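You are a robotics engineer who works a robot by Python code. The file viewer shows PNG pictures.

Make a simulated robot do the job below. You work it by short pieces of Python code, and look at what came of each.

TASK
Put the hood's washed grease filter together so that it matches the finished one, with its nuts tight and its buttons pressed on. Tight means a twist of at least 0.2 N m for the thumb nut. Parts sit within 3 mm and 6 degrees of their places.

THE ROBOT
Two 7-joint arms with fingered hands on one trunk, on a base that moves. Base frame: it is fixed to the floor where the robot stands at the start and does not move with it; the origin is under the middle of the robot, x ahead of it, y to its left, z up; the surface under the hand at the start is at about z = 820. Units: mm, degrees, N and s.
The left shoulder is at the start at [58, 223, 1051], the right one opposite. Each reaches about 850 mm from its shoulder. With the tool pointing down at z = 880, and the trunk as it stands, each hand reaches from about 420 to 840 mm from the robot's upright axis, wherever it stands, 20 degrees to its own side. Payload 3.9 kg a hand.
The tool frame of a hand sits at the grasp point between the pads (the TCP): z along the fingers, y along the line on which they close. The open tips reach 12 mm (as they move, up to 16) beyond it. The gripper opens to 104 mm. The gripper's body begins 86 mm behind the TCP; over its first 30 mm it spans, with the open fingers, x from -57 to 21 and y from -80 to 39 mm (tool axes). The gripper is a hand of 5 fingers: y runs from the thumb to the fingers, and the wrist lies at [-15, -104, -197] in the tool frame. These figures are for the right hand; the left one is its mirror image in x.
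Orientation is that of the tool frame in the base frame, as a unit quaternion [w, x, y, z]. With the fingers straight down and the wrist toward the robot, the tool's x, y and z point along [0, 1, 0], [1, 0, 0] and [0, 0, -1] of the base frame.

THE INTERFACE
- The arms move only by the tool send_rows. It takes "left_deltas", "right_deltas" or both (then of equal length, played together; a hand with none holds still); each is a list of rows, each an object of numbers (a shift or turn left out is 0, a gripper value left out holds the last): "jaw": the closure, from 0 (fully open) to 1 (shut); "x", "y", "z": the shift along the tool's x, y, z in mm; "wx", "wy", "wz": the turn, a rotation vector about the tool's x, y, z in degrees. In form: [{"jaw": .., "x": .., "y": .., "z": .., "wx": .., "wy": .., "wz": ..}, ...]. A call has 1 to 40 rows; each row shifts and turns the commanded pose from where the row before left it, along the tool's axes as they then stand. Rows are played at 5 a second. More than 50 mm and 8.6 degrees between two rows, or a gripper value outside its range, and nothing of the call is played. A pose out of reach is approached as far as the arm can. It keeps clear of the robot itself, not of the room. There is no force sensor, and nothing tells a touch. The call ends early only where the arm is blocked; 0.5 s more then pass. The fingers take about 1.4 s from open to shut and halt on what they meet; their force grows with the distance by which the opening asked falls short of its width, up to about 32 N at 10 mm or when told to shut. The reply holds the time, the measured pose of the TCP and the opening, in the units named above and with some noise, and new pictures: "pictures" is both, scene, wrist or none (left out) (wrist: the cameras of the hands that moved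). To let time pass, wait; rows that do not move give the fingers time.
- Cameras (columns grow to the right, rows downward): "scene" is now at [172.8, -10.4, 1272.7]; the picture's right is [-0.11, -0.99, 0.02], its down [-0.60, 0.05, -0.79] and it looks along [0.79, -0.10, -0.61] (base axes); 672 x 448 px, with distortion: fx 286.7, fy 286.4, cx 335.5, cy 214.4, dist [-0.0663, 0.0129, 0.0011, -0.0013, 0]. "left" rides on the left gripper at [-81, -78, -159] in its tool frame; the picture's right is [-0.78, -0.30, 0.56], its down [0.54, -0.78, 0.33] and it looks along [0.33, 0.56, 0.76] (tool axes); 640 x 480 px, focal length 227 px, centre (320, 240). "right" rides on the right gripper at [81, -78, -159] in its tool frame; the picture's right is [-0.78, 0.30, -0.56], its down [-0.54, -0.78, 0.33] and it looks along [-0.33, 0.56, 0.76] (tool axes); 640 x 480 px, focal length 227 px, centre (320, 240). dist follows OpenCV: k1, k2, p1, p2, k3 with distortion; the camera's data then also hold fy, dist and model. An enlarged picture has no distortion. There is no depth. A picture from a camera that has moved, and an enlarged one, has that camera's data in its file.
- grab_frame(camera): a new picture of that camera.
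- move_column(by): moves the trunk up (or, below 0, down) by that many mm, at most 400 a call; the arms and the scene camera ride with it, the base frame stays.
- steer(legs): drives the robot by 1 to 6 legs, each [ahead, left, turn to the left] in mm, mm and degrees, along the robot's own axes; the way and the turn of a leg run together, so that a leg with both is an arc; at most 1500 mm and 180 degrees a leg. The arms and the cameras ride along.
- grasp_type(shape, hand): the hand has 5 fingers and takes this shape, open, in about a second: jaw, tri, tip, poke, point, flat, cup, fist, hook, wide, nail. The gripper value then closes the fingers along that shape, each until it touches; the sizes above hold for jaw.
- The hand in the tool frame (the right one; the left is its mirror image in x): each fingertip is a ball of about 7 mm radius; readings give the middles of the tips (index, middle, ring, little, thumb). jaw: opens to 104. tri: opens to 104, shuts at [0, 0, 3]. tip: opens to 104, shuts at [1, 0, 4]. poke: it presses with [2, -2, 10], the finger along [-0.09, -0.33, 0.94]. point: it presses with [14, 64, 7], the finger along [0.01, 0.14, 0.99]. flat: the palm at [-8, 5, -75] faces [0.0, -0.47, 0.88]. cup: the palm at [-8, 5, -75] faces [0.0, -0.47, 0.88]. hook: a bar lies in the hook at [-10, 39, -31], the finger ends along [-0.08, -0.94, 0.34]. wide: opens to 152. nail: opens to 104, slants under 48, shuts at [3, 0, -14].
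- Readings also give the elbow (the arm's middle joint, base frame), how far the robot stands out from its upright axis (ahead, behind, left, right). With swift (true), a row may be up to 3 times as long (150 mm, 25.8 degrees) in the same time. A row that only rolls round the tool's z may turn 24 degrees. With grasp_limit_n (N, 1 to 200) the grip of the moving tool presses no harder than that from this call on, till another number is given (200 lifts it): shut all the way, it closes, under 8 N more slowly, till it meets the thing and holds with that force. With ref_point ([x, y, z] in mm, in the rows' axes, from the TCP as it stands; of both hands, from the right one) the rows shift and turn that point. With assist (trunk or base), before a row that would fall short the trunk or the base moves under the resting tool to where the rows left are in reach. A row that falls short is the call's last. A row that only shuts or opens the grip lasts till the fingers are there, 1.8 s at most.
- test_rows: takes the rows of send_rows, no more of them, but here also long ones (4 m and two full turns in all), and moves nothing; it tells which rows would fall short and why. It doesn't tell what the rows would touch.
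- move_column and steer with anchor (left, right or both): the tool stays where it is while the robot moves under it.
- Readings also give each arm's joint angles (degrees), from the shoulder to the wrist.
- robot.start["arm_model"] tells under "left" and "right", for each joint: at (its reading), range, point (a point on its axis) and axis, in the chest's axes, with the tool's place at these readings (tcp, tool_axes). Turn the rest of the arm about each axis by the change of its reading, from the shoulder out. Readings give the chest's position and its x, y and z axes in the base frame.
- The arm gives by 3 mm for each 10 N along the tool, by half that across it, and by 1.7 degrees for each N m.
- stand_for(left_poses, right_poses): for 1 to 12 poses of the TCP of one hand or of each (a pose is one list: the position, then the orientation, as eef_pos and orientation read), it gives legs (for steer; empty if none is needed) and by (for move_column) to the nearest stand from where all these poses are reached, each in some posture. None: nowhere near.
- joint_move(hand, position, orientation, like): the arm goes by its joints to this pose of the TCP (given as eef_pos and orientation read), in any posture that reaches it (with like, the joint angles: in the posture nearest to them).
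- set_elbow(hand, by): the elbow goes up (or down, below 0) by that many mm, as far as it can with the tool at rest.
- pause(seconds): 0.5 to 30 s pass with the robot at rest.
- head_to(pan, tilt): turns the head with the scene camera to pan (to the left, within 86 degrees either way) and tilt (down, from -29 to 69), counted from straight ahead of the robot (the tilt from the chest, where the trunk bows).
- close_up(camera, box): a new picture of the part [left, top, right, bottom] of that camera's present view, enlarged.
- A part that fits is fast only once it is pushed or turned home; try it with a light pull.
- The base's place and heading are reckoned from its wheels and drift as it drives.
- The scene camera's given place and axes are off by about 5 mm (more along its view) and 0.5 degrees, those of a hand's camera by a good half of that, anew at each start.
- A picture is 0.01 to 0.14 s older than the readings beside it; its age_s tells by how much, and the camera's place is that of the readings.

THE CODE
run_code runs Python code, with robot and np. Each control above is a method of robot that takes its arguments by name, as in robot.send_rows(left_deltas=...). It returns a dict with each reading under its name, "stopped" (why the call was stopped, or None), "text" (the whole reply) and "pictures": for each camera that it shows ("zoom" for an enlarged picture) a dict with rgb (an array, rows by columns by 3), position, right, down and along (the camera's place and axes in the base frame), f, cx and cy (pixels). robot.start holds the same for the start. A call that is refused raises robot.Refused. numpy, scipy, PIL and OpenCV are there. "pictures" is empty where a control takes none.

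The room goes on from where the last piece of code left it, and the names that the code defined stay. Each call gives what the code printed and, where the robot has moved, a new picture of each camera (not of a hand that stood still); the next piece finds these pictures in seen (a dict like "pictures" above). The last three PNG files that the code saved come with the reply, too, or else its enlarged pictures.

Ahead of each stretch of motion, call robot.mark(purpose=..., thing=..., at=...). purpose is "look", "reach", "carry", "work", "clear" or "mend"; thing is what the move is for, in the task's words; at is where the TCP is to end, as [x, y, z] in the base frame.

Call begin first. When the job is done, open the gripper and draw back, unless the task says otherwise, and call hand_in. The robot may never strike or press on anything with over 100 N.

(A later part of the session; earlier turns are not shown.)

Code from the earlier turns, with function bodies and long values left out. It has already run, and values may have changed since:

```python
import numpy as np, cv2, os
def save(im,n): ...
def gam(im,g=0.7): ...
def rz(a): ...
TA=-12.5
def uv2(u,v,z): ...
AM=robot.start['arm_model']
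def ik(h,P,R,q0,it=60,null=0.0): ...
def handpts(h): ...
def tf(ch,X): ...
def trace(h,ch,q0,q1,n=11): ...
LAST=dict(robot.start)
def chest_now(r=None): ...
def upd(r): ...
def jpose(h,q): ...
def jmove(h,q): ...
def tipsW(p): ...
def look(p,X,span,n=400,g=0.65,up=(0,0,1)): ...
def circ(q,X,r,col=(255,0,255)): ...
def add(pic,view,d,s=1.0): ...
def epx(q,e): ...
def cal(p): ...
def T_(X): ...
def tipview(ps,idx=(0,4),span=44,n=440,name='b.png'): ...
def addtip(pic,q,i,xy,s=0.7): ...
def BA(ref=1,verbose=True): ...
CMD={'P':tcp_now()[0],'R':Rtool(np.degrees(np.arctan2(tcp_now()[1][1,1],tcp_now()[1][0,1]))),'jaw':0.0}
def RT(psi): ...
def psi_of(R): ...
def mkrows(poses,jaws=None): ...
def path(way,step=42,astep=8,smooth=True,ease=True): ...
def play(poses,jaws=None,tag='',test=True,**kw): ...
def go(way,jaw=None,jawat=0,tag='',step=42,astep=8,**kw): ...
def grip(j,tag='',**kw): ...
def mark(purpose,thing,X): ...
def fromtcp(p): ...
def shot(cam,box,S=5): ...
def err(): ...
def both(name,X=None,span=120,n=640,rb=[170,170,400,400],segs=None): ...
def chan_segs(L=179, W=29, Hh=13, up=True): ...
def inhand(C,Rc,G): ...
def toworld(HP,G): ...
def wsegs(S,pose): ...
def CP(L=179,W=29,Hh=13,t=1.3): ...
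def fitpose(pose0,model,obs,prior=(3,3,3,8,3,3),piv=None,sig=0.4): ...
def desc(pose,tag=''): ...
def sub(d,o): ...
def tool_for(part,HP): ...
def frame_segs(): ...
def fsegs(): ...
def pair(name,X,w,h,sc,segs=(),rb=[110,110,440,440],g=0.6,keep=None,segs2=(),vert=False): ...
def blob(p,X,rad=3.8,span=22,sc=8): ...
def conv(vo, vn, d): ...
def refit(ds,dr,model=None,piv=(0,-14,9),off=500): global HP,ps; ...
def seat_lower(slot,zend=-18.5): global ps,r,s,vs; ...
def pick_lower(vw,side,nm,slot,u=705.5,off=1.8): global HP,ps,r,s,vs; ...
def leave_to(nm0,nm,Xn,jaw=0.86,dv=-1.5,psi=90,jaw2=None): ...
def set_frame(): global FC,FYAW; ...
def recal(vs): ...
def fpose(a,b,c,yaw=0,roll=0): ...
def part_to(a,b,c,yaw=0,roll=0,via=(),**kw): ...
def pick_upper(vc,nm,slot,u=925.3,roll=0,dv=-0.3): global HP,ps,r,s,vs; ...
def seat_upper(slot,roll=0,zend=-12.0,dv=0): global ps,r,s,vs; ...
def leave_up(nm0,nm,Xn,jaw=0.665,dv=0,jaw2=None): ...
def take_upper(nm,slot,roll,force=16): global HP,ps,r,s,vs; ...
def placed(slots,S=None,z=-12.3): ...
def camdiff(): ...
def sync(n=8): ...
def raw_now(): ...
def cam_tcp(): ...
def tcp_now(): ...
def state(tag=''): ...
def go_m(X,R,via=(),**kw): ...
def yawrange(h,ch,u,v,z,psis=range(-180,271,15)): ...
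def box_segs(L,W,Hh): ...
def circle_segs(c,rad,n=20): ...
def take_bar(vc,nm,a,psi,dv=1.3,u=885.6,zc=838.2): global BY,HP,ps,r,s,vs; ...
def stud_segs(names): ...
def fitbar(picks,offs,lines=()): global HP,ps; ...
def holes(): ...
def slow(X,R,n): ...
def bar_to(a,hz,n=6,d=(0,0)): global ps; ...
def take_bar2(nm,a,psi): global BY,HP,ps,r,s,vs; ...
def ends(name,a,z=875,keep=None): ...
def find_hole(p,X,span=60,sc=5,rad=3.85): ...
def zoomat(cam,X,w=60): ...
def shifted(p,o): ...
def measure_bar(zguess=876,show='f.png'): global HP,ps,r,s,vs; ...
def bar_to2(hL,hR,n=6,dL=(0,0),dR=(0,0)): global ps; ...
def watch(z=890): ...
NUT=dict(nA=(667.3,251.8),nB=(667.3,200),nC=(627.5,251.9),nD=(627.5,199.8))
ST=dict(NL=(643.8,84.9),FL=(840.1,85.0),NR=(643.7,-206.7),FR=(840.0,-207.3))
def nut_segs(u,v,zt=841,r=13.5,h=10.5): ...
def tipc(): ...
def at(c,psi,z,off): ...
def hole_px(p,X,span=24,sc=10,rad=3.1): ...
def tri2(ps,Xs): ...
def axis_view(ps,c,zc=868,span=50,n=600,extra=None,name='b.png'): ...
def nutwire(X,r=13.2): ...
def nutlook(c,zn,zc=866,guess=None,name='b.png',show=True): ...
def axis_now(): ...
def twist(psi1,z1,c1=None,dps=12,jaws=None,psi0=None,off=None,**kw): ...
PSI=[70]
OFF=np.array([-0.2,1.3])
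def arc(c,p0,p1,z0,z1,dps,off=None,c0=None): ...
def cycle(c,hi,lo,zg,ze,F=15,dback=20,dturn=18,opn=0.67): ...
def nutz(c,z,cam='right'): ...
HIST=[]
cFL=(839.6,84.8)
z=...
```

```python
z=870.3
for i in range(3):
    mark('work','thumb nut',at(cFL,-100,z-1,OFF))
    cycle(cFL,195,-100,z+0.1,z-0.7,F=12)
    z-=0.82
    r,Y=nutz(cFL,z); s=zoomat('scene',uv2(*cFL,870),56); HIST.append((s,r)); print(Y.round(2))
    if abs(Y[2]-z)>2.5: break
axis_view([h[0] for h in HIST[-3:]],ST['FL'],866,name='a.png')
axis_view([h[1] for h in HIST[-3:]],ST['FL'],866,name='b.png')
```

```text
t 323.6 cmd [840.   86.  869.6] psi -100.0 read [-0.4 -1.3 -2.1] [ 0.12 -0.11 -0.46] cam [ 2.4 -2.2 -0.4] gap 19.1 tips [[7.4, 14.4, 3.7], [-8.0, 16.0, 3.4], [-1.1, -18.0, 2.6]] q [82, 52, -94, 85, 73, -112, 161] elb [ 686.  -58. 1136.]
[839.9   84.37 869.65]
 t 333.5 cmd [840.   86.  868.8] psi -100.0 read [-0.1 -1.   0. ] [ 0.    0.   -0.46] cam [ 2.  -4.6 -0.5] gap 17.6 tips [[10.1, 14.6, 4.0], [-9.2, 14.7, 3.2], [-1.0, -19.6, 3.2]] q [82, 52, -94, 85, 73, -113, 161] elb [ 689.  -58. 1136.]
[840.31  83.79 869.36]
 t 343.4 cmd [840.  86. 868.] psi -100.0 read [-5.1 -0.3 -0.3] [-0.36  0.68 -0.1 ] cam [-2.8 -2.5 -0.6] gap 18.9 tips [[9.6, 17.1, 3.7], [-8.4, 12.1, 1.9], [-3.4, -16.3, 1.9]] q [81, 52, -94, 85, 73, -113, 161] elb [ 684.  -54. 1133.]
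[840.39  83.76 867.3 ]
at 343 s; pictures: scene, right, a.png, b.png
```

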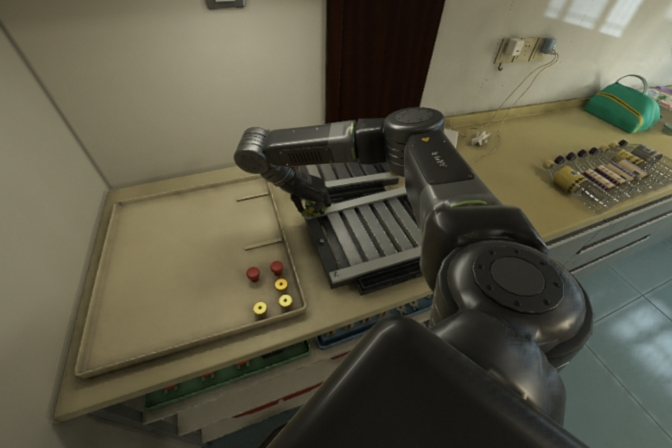

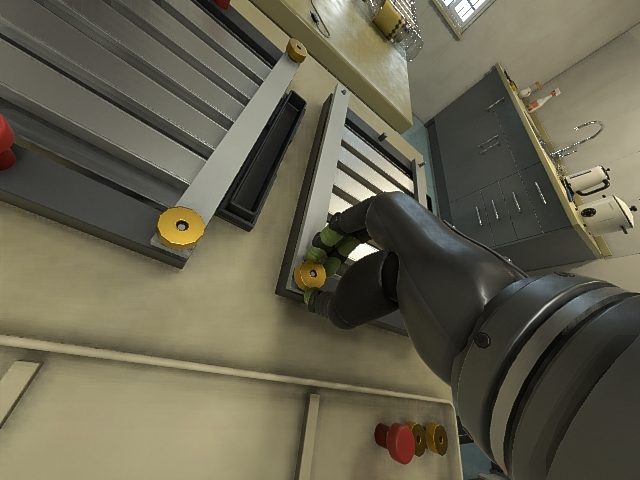

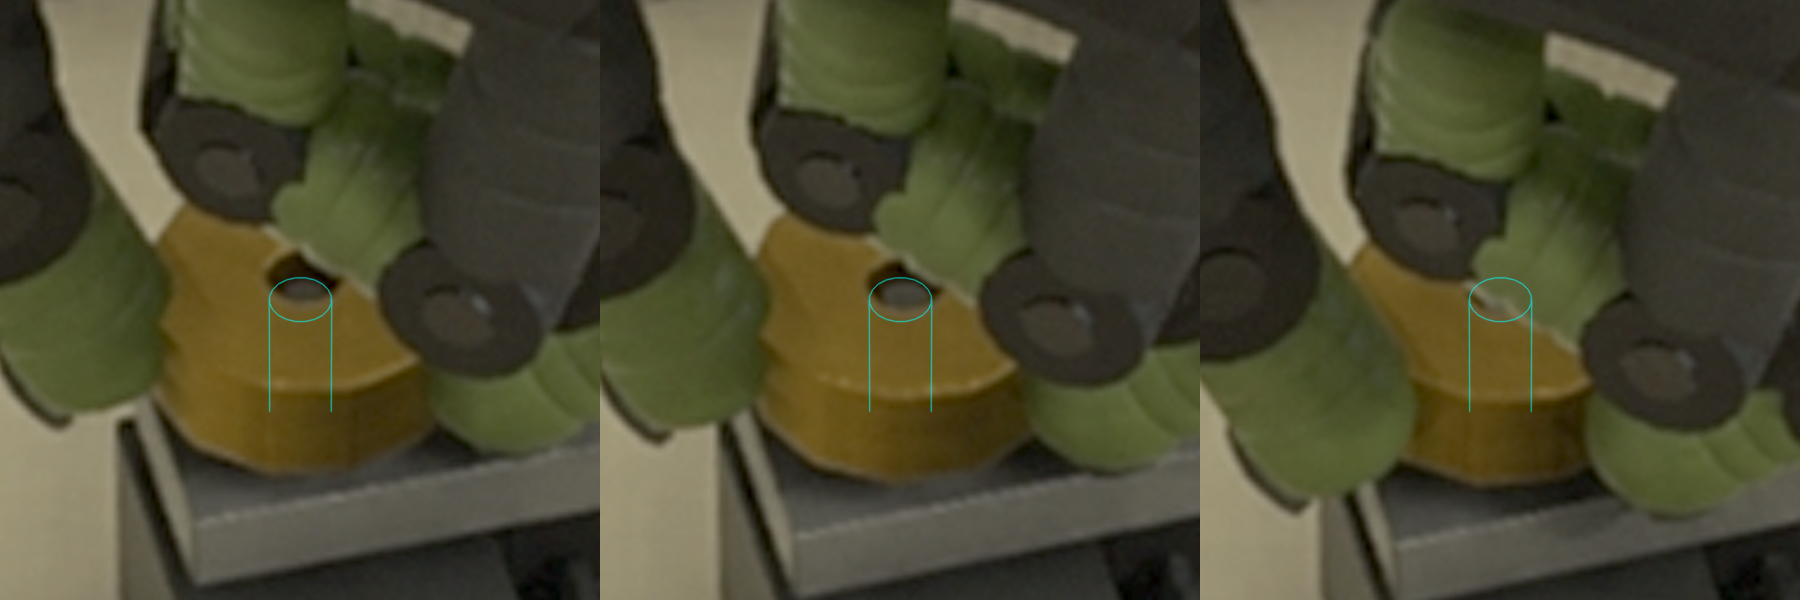

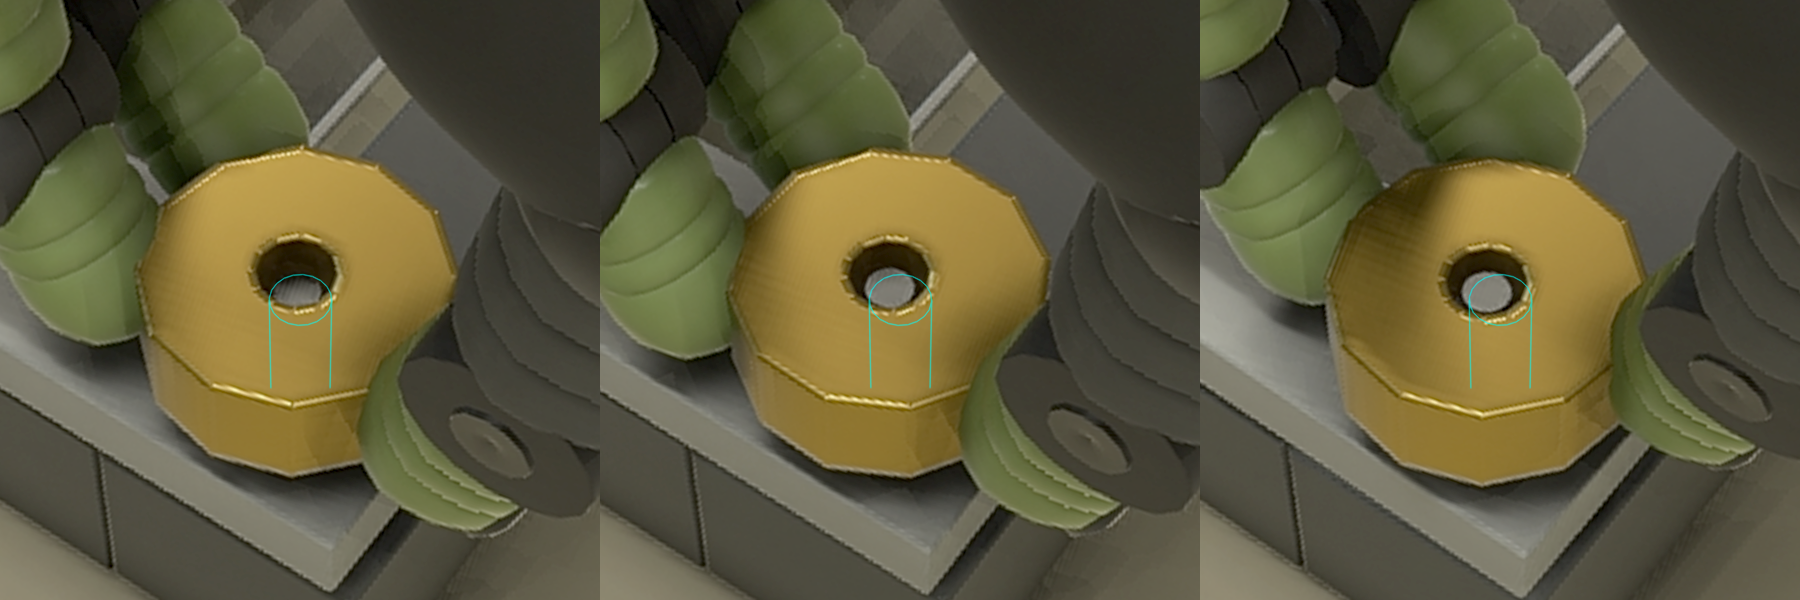

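```python
ims=[look(cal(h[0]),uv2(835,40,850),190,620,g=0.6)['rgb'] for h in (HIST[3],HIST[4],HIST[5])]
save(np.hstack(ims),'a.png')
r=shot('right',[230,70,470,330],4); save(gam(r['rgb'],0.6),'b.png')
r2=shot('right',[130,190,237,270],6); r3=shot('right',[258,235,365,315],6); save(np.hstack([gam(r2['rgb'],0.6),gam(r3['rgb'],0.6)]),'c.png')
for h in HIST: print(T_(np.asarray(h[0]['position'])).round(2), np.round(h[0]['along'],4))
```

```text
[ 343.48  217.91 1386.4 ] [ 0.5733 -0.3826 -0.7246]
[ 343.62  217.73 1387.1 ] [ 0.5734 -0.3824 -0.7245]
[ 345.5   218.05 1385.2 ] [ 0.5718 -0.3826 -0.7257]
[ 344.51  218.34 1385.6 ] [ 0.5724 -0.3828 -0.7251]
[ 345.21  218.39 1384.5 ] [ 0.5717 -0.3828 -0.7257]
[ 341.47  218.18 1387.3 ] [ 0.5745 -0.3828 -0.7235]
at 343 s; pictures: a.png, b.png, c.png
```

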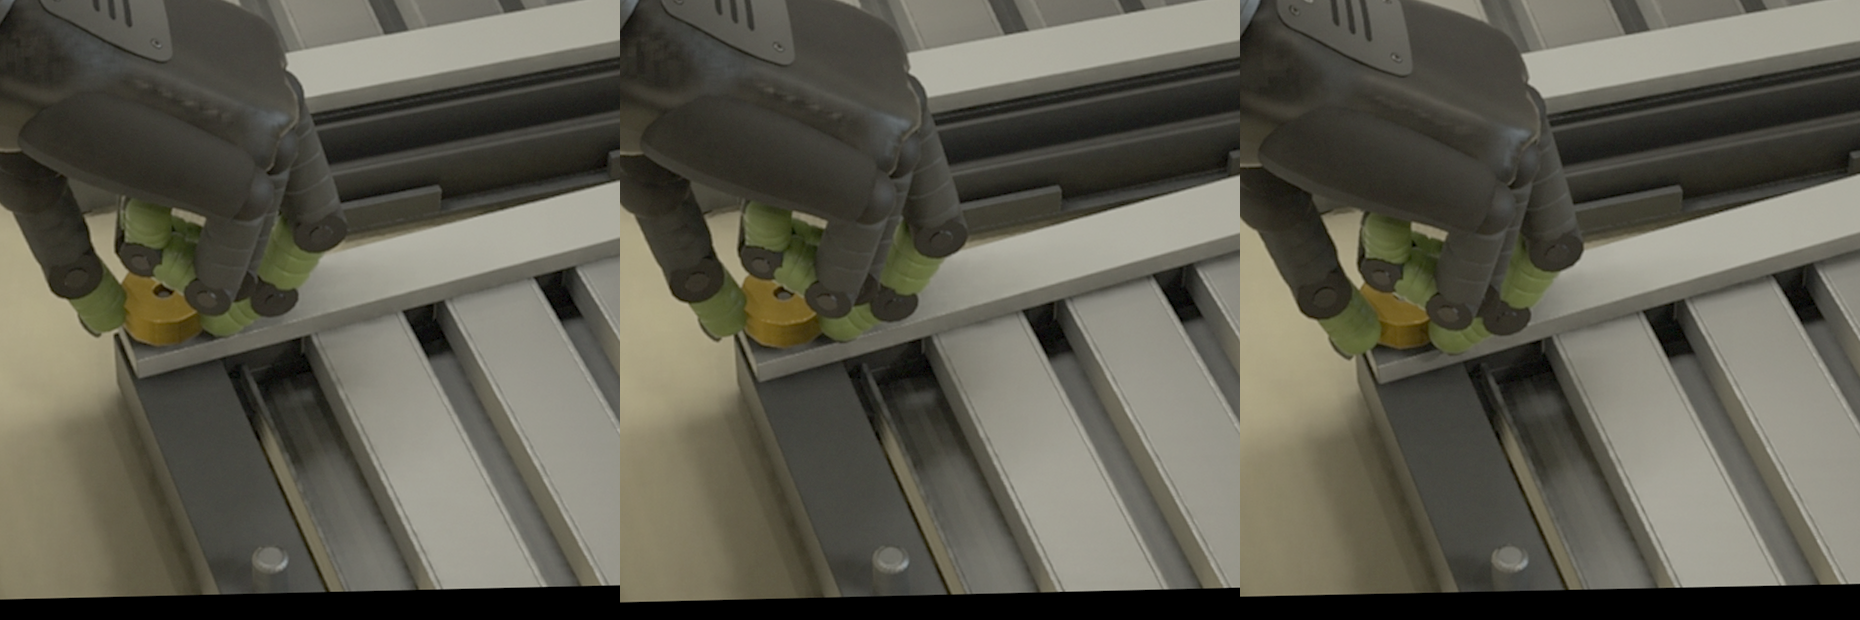

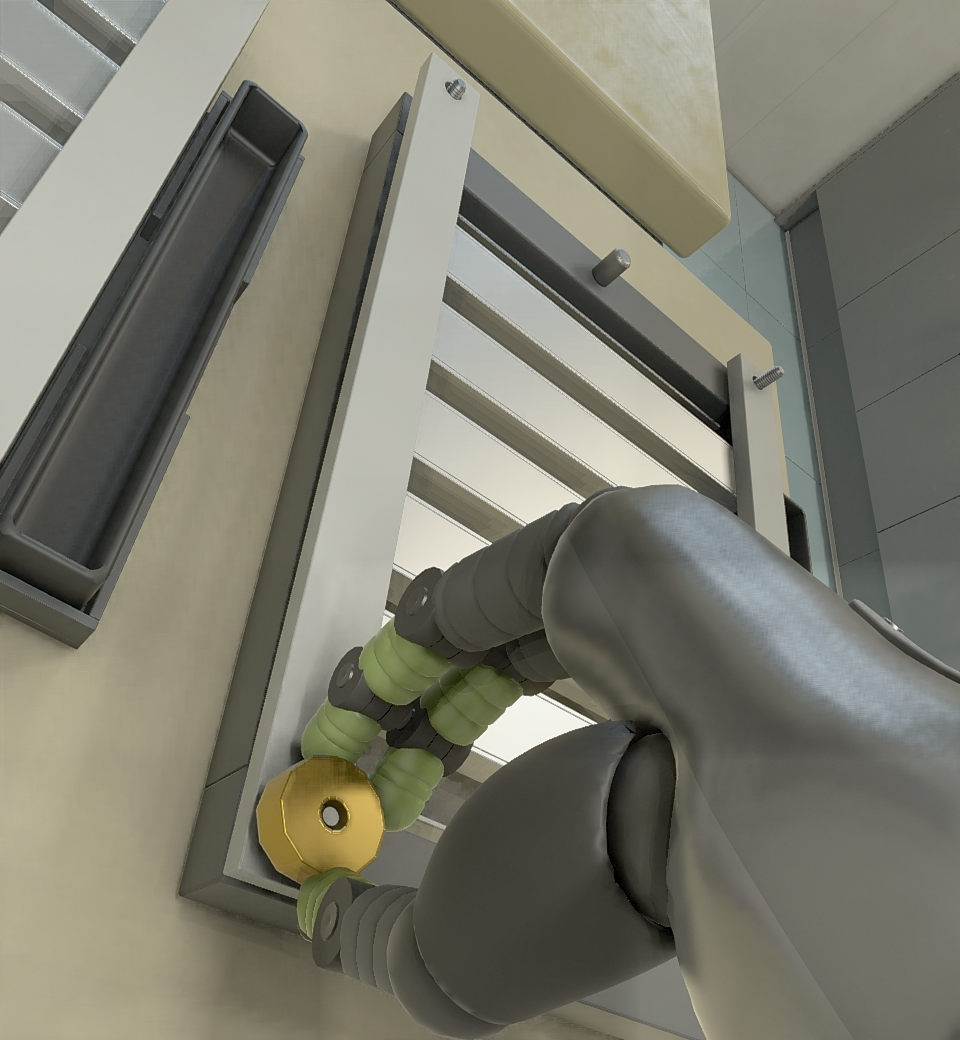

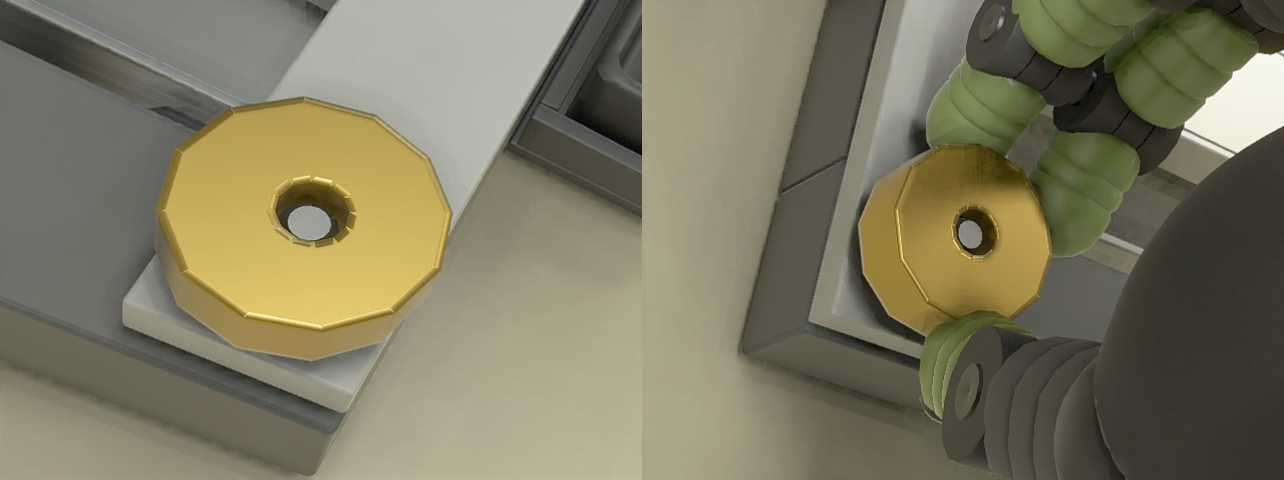

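```python
mark('mend','thumb nut',at(cFL,200,869,OFF))
P0=(CMD['P'],CMD['R'])
t1=arc(cFL,-100,200,868.0,868.9,18)
play([P0,P0]+t1,[0.67,0.87]+[None]*len(t1),grasp_limit_n=20); PSI[0]=200
s=zoomat('scene',uv2(*cFL,870),56); r=shot('right',[236,210,397,331],4)
axis_view((s,r),ST['FL'],866,name='a.png')
```

```text
t 349.5 cmd [840.9  85.1 868.9] psi -160.0 read [-0.5 -0.8  0.1] [0.06 0.1  0.37] cam [-0.4 -0.6  0.9] gap 20.4 tips [[9.3, 15.8, 3.6], [-8.6, 16.0, 2.8], [-0.1, -16.6, 2.2]] q [87, 47, -104, 59, 108, -108, -161] elb [ 700.  -32. 1152.]
at 349 s; pictures: scene, right, a.png
```

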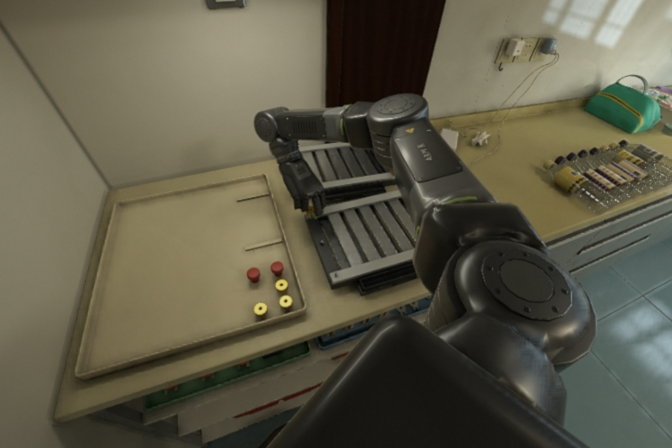

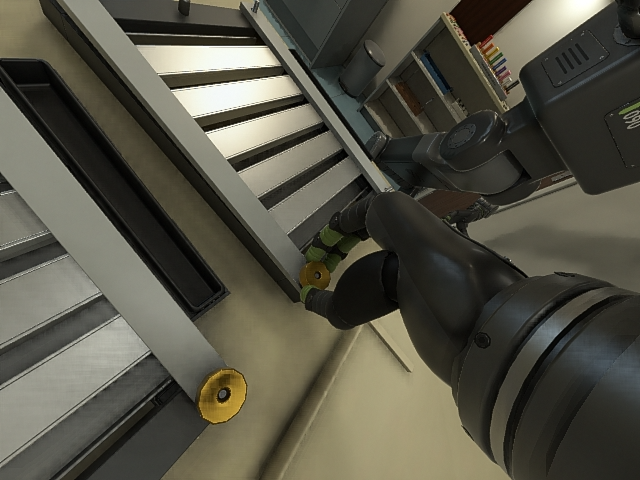

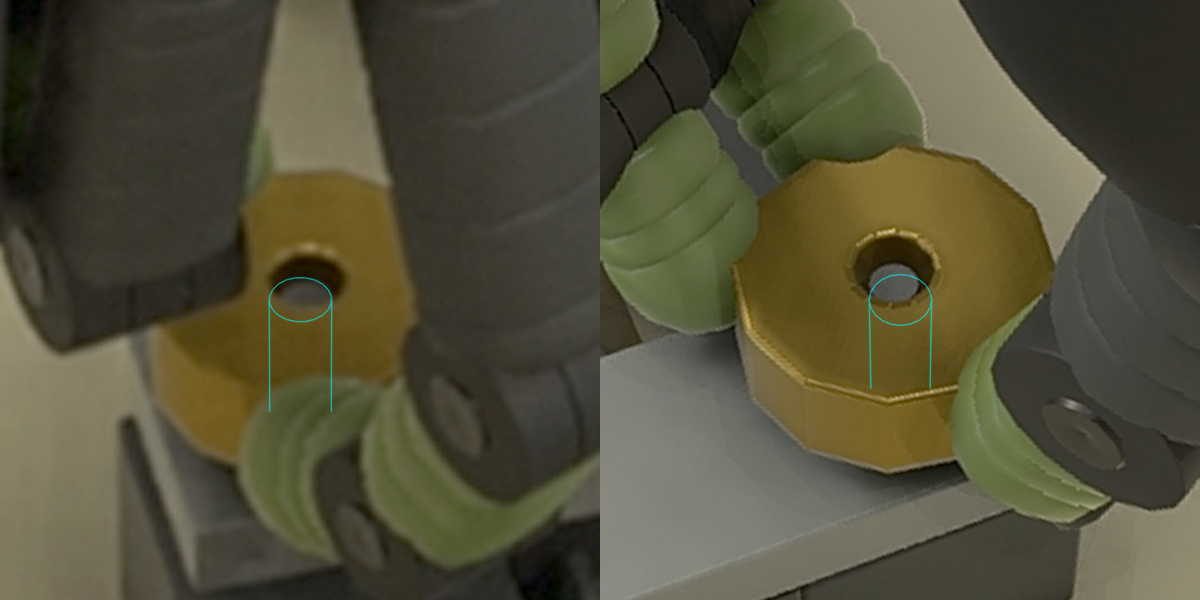

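```python
mark('mend','thumb nut',at(cFL,205,869.7,OFF))
cycle(cFL,-105,205,868.8,869.7,F=15)
s=zoomat('scene',uv2(*cFL,870),56); r=shot('right',[236,210,397,331],4)
axis_view((s,r),ST['FL'],866,name='a.png')
s2=shot('scene',[290,165,458,277],4); save(cv2.resize(gam(s2['rgb'],0.6),None,fx=2,fy=2,interpolation=cv2.INTER_CUBIC),'b.png')
```

```text
t 359.6 cmd [840.9  85.2 869.7] psi -155.0 read [-1.6 -1.1 -0.7] [0.15 0.05 0.25] cam [-0.1 -2.6 -0.7] gap 18.5 tips [[8.9, 14.9, 3.9], [-8.7, 13.5, 2.8], [-0.1, -18.7, 2.1]] q [91, 47, -110, 62, 110, -107, -164] elb [ 697.  -28. 1160.]
at 360 s; pictures: scene, right, a.png, b.png
```

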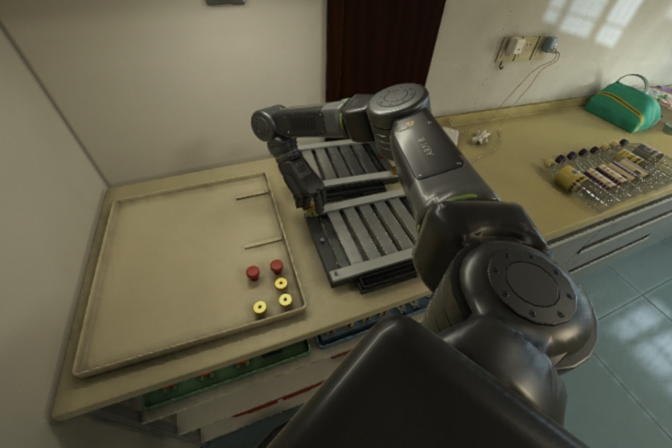

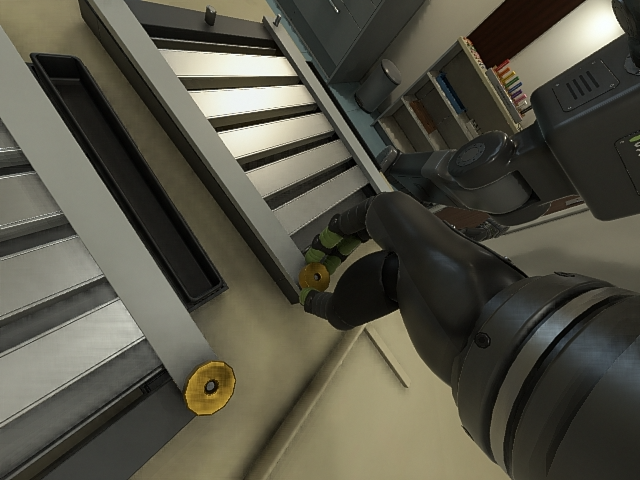

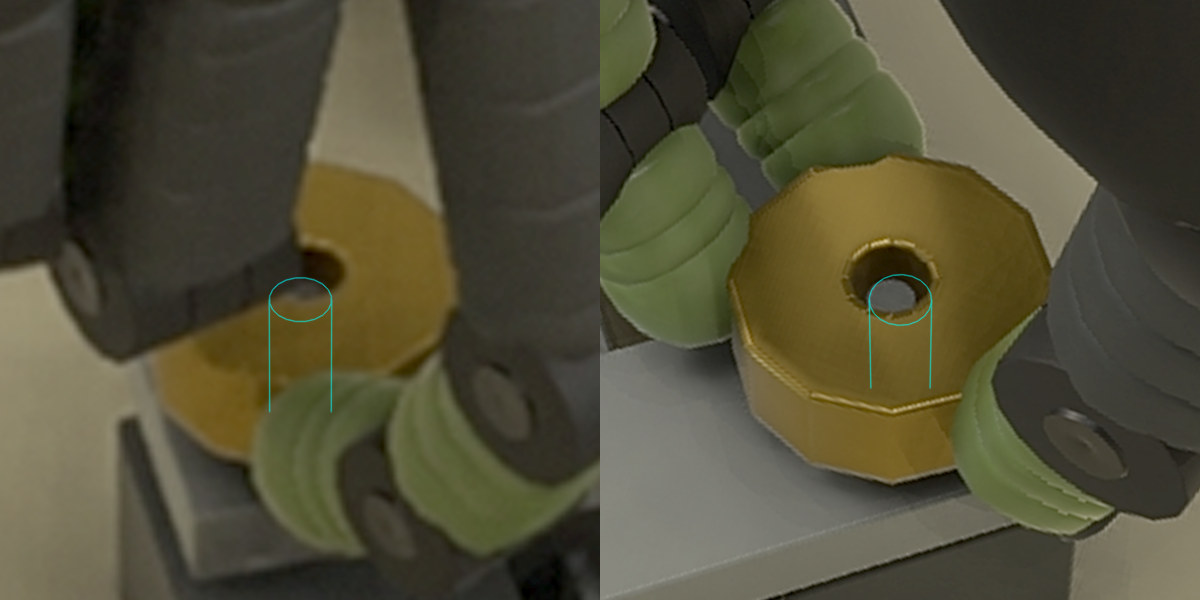

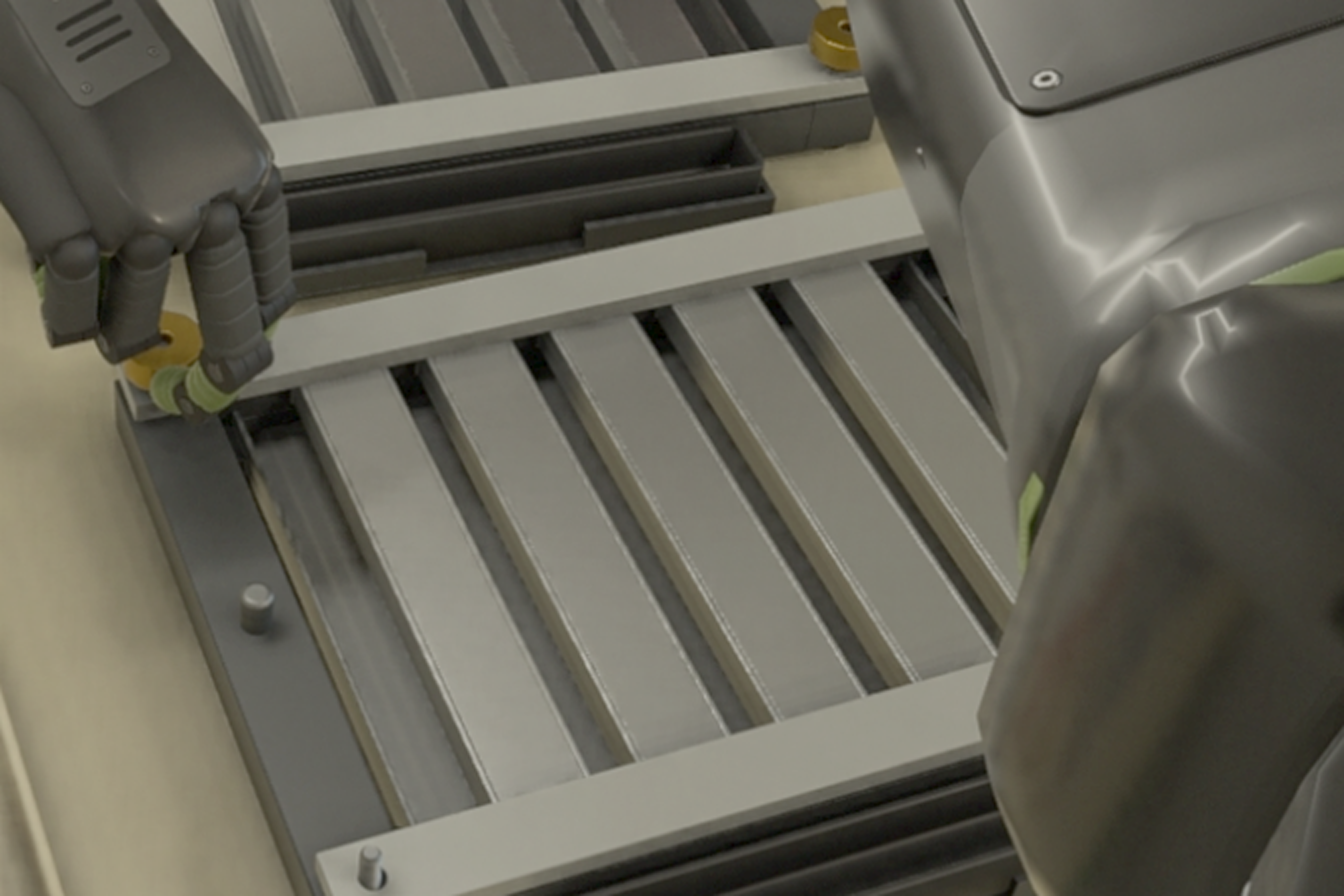

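```python
mark('clear','thumb nut',(840.9,85.2,895))
grip(0.675,tag=None)
OFF=np.array([-0.2,1.3])
X=at(NUT['nB'],125,868,OFF)
mark('reach','thumb nut',at(NUT['nB'],125,841,OFF))
go([((840.5,85.4,890),203),((800,112,912),185),((X[0]+12,X[1]-8,900),130),(X,125)])
PSI[0]=125
s,r,vs=pair('a.png',(660,205,841),110,110,6,np.concatenate([nut_segs(*NUT[k]) for k in ('nB','nC','nD')]))
save(gam(r['rgb'],0.7),'b.png')
```

```text
t 364.2 cmd [667.9 198.8 868. ] psi 125.0 read [-1.9 -2.3 -0.1] [ 0.05 -0.1  -0.24] cam [-1.6 -1.6 -1. ] gap 35.3 tips [[8.9, 24.0, 4.4], [-9.2, 24.4, 3.6], [-0.2, -25.0, 3.4]] q [92, 70, -111, 114, 118, -52, -70] elb [ 638. -147. 1168.]
at 364 s; pictures: scene, right, a.png, b.png
```

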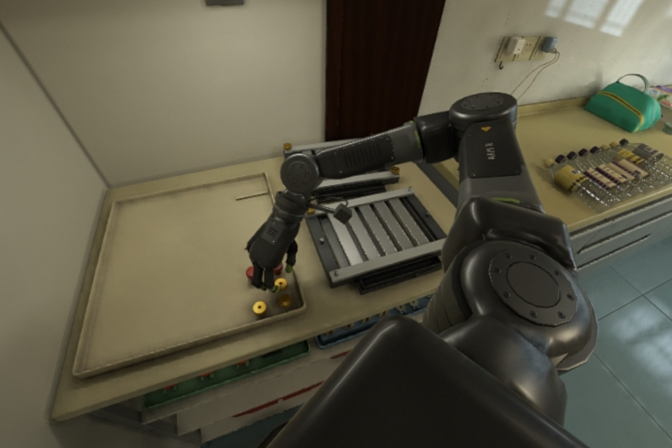

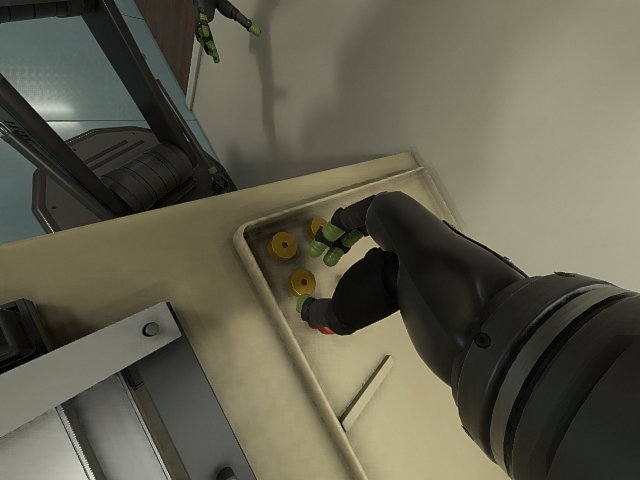

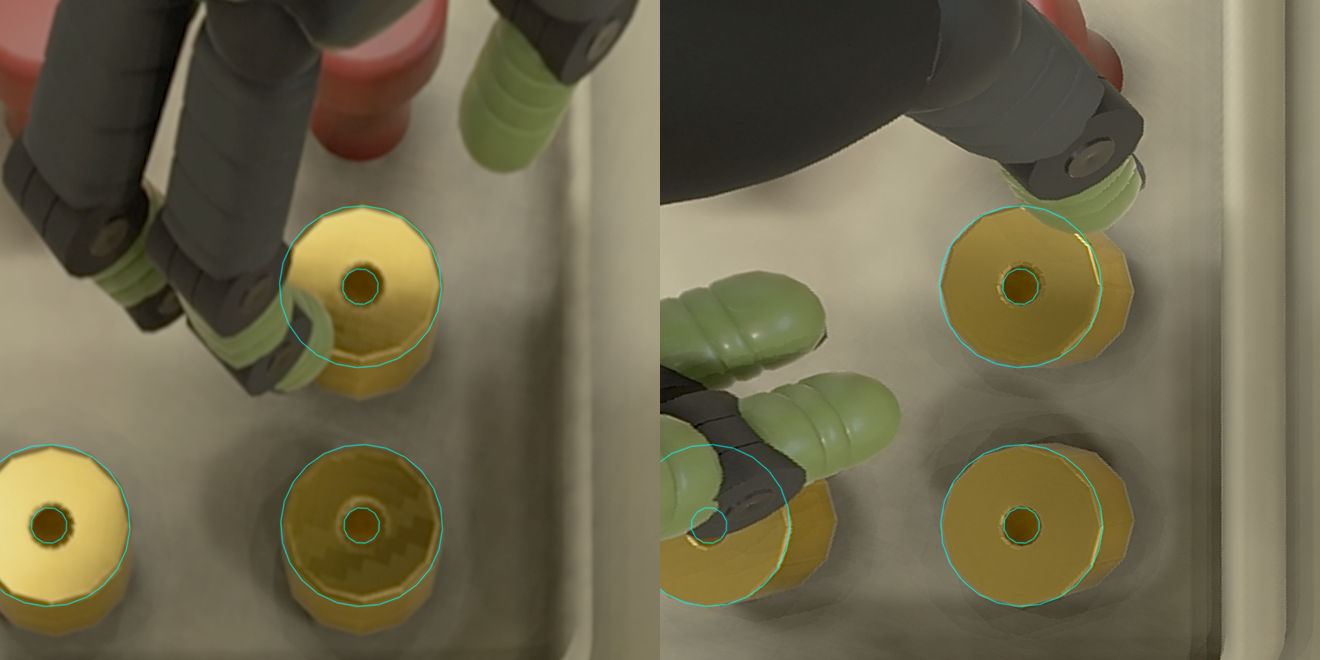

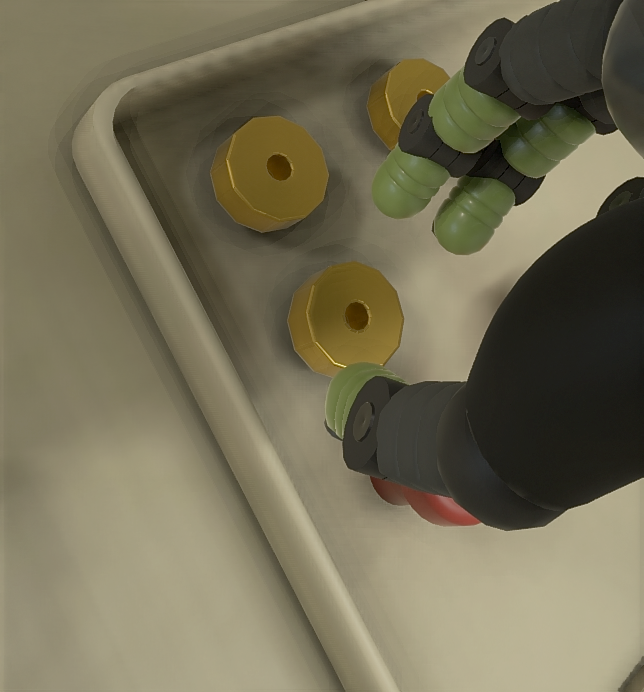

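```python
X=np.array(at(NUT['nB'],125,840.6,OFF))+[1.3,1.5,0]
slow(X,RT(125),4)
P,R=raw_now(); print(T_(P))
if T_(P)[2]<843.3:
    grip(0.87,grasp_limit_n=12); print(tipc())
s,r,vs=pair('a.png',(667.3,200,841),80,80,8,np.concatenate([nut_segs(*NUT[k]) for k in ('nB','nC','nD')]))
```

```text
t 365.4 cmd [669.2 200.3 840.6] psi 125.0 read [-0.  -1.1 -1.7] [ 0.2  -0.16  0.1 ] cam [-1.8 -3.2 -1.9] gap 35.3 tips [[8.9, 24.0, 4.4], [-9.2, 24.4, 3.6], [-0.2, -25.0, 3.4]] q [88, 68, -111, 111, 117, -49, -72] elb [ 646. -139. 1157.]
[669.13549055 199.2504587  838.9       ]
 t 367.1 cmd [669.2 200.3 840.6] psi 125.0 read [-0.1 -1.6 -0.9] [ 0.2  -0.16  0.1 ] cam [-2.4 -2.5 -0.3] gap 22.5 tips [[8.7, 18.0, 3.6], [-9.0, 18.0, 3.1], [0.2, -16.4, 1.6]] q [88, 68, -111, 111, 117, -49, -72] elb [ 644. -137. 1159.]
(array([-0.15      ,  1.93662791]), np.float64(18.33996791161092), np.float64(2.766666666666667))
at 367 s; pictures: scene, right, a.png
```

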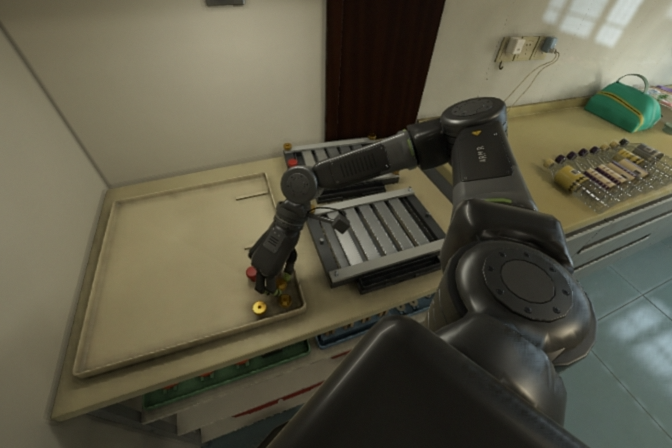

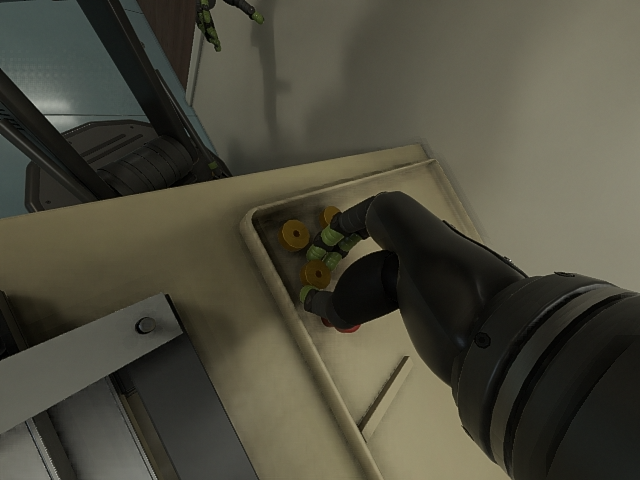

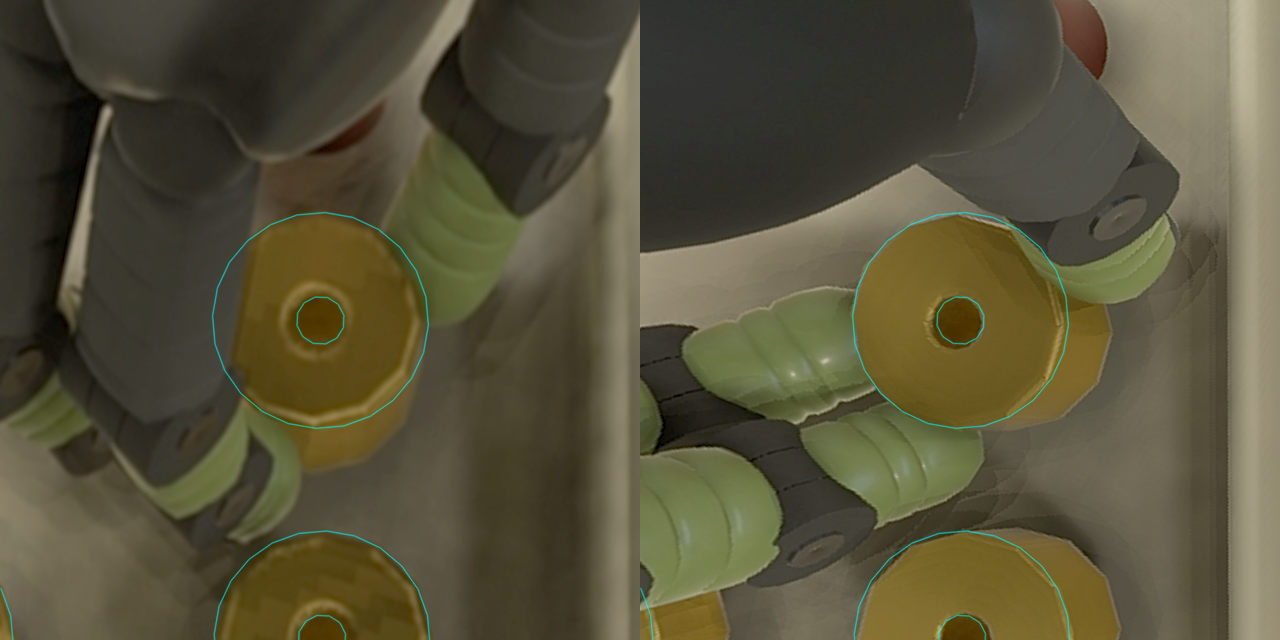

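```python
X0=T_(CMD['P'])
mark('carry','thumb nut',at(ST['FR'],70,874,OFF))
X=at(ST['FR'],70,888,OFF)
go([((X0[0],X0[1],864),125),((685,165,900),120),((X[0]-18,X[1]+36,906),74),(X,70)],step=40)
PSI[0]=70
print(tipc()); print([l for l in LAST['text'].split('\n') if 'allow' in l])
s,r,Xh=nutlook(ST['FR'],888,868)
```

```text
t 370.4 cmd [ 839.4 -208.5  888. ] psi 70.0 read [ 1.6 -0.9 -1.3] [ 0.33 -0.25  0.09] cam [ 1.5 -1.  -1. ] gap 21.0 tips [[8.8, 18.1, 4.0], [-8.7, 16.7, 3.5], [0.4, -16.6, 1.5]] q [87, 93, -105, 55, 141, -72, -94] elb [ 542. -230. 1166.]
(array([1.31844951, 1.5443811 ]), np.float64(18.167611701402368), np.float64(3.0))
["right joints allow a turn about the tool's z of: [60.0, -40.0]"]
holes [([840.2, -207.7, 888.0], 37.1), ([841.4, -207.9, 888.0], 41.8)] -> [ 841.03 -208.01  887.78] in tool [ 0.18  1.31 -0.78]
at 370 s; pictures: scene, right, b.png
```

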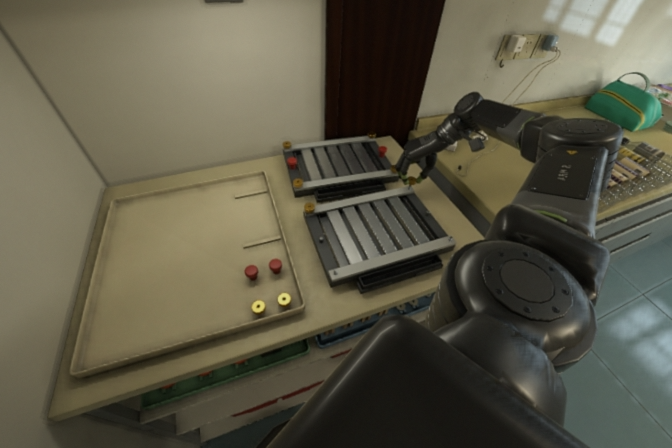

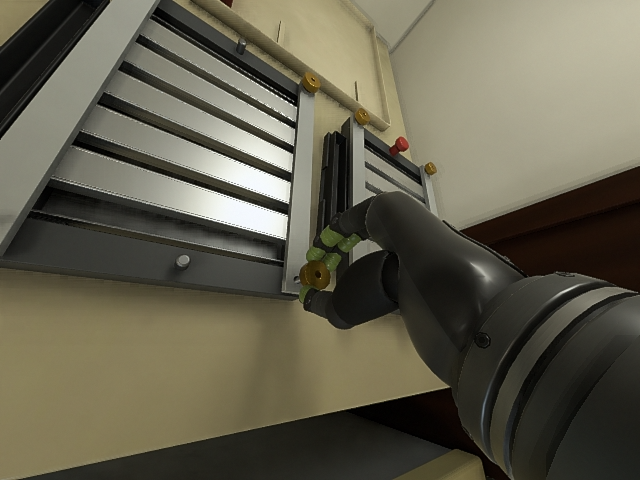

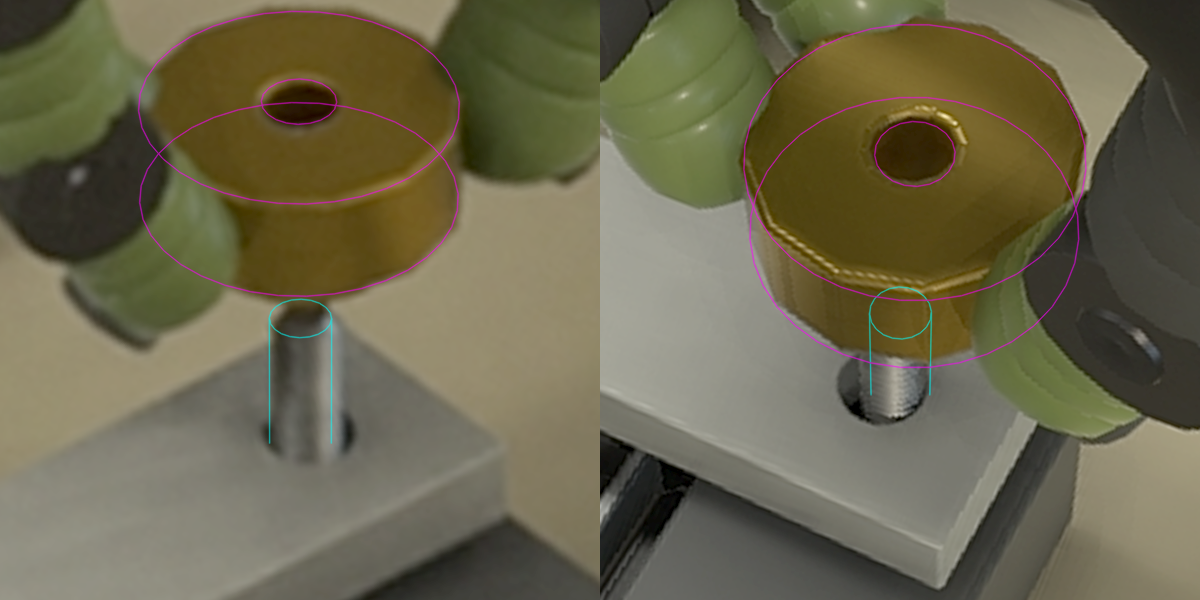

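```python
def testarc(poses,full=False):
    t=robot.test_rows(right_deltas=mkrows(poses)); 
    print(t['text'] if full else [l for l in t['text'].split('\n') if 'fingertips' not in l]); return t
cFR=(838.0,-206.4)
t=testarc(arc(cFR,70,-160,888,874,18))
t=testarc(arc(cFR,70,110,888,874,18))
print(AM['right']['range'])
```

```text
['every row is in reach']
['every row is in reach']
[[-66.0, 170.0], [-23.0, 147.0], [-147.0, 147.0], [2.0, 144.0], [-164.0, 164.0], [-115.0, 115.0], [-172.0, 172.0]]
at 370 s; pictures: scene
```

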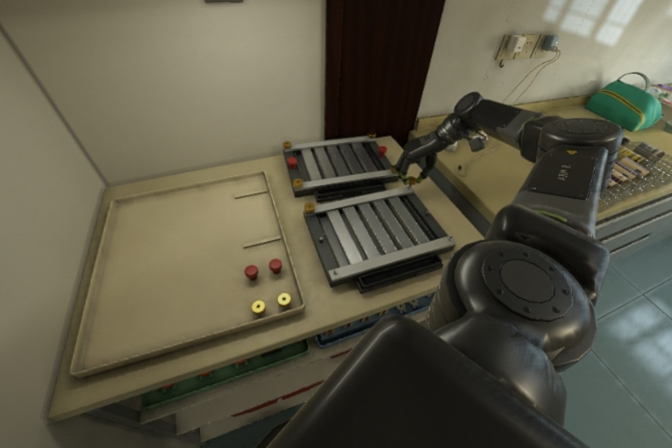

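```python
ch=chest_now()
def simq(c,z,ps,q=None,null=0.1):
    q=np.array(LAST['right_joint angles']) if q is None else q
    for p in ps:
        P=ch[1].T@(uv2(c[0],c[1],z)-ch[0])
        q,e,pts=ik('right',P,ch[1].T@RT(p),q,it=25,null=null)
        print(p,np.round(q).astype(int),round(float(e),1),T_(tf(ch,pts[3])[0]).round())
    return q
q=simq(cFR,874,range(70,-181,-20))
print(t.keys())
```

```text
70 [  83   93 -104   56  143  -70  -95] 0.0 [ 576. -114. 1164.]
50 [  83  100 -103   69  137  -53  -73] 0.0 [ 542. -139. 1171.]
30 [  78  106 -100   81  125  -38  -45] 0.0 [ 519. -153. 1182.]
10 [ 62 108 -90  91 101 -25  -3] 0.0 [ 514. -153. 1210.]
-10 [ 55 108 -84  97  66 -30  50] 0.0 [ 519. -149. 1221.]
-30 [ 57 105 -82 101  52 -47  79] 0.0 [ 529. -144. 1210.]
-50 [ 57 101 -80 100  51 -64  96] 0.0 [ 549. -133. 1196.]
-70 [ 58  95 -76  96  53 -79 110] 0.0 [ 572. -117. 1177.]
-90 [ 58  88 -73  89  57 -93 123] 0.0 [ 594.  -96. 1158.]
-110 [  61   82  -72   79   62 -103  134] 0.0 [ 613.  -73. 1142.]
-130 [  64   77  -72   66   68 -110  145] 0.0 [ 630.  -49. 1131.]
-150 [  68   72  -74   53   74 -114  156] 0.0 [ 644.  -25. 1126.]
-170 [  76   67  -86   37   87 -115  167] 0.0 [ 658.    2. 1130.]
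dict_keys(['stopped', 'text', 'every row is in reach', 'right fingertips at the last pose, as now bent (base frame)', 'pictures'])
at 370 s; pictures: none, as the robot has not moved
```

```python
X=T_(CMD['P'])+[-1.9,1.0,0]
play([(rz(TA)@(X-[0,0,k]),RT(70)) for k in (2,5,7)])
s,r,Xh=nutlook(ST['FR'],881,866)
```

```text
t 372.1 cmd [ 837.5 -207.5  881. ] psi 70.0 read [-0.9 -0.4 -1.3] [ 0.21 -0.24  0.09] cam [ 0.7 -1.5 -1. ] gap 19.9 tips [[8.6, 17.2, 4.8], [-8.7, 16.7, 3.5], [0.7, -18.6, 3.3]] q [87, 94, -106, 56, 142, -71, -94] elb [ 536. -232. 1162.]
holes [([837.1, -206.9, 881.0], 39.0), ([838.6, -207.1, 881.0], 44.2)] -> [ 838.1  -207.26  880.76] in tool [-0.44  0.83 -0.27]
at 372 s; pictures: scene, right, b.png
```

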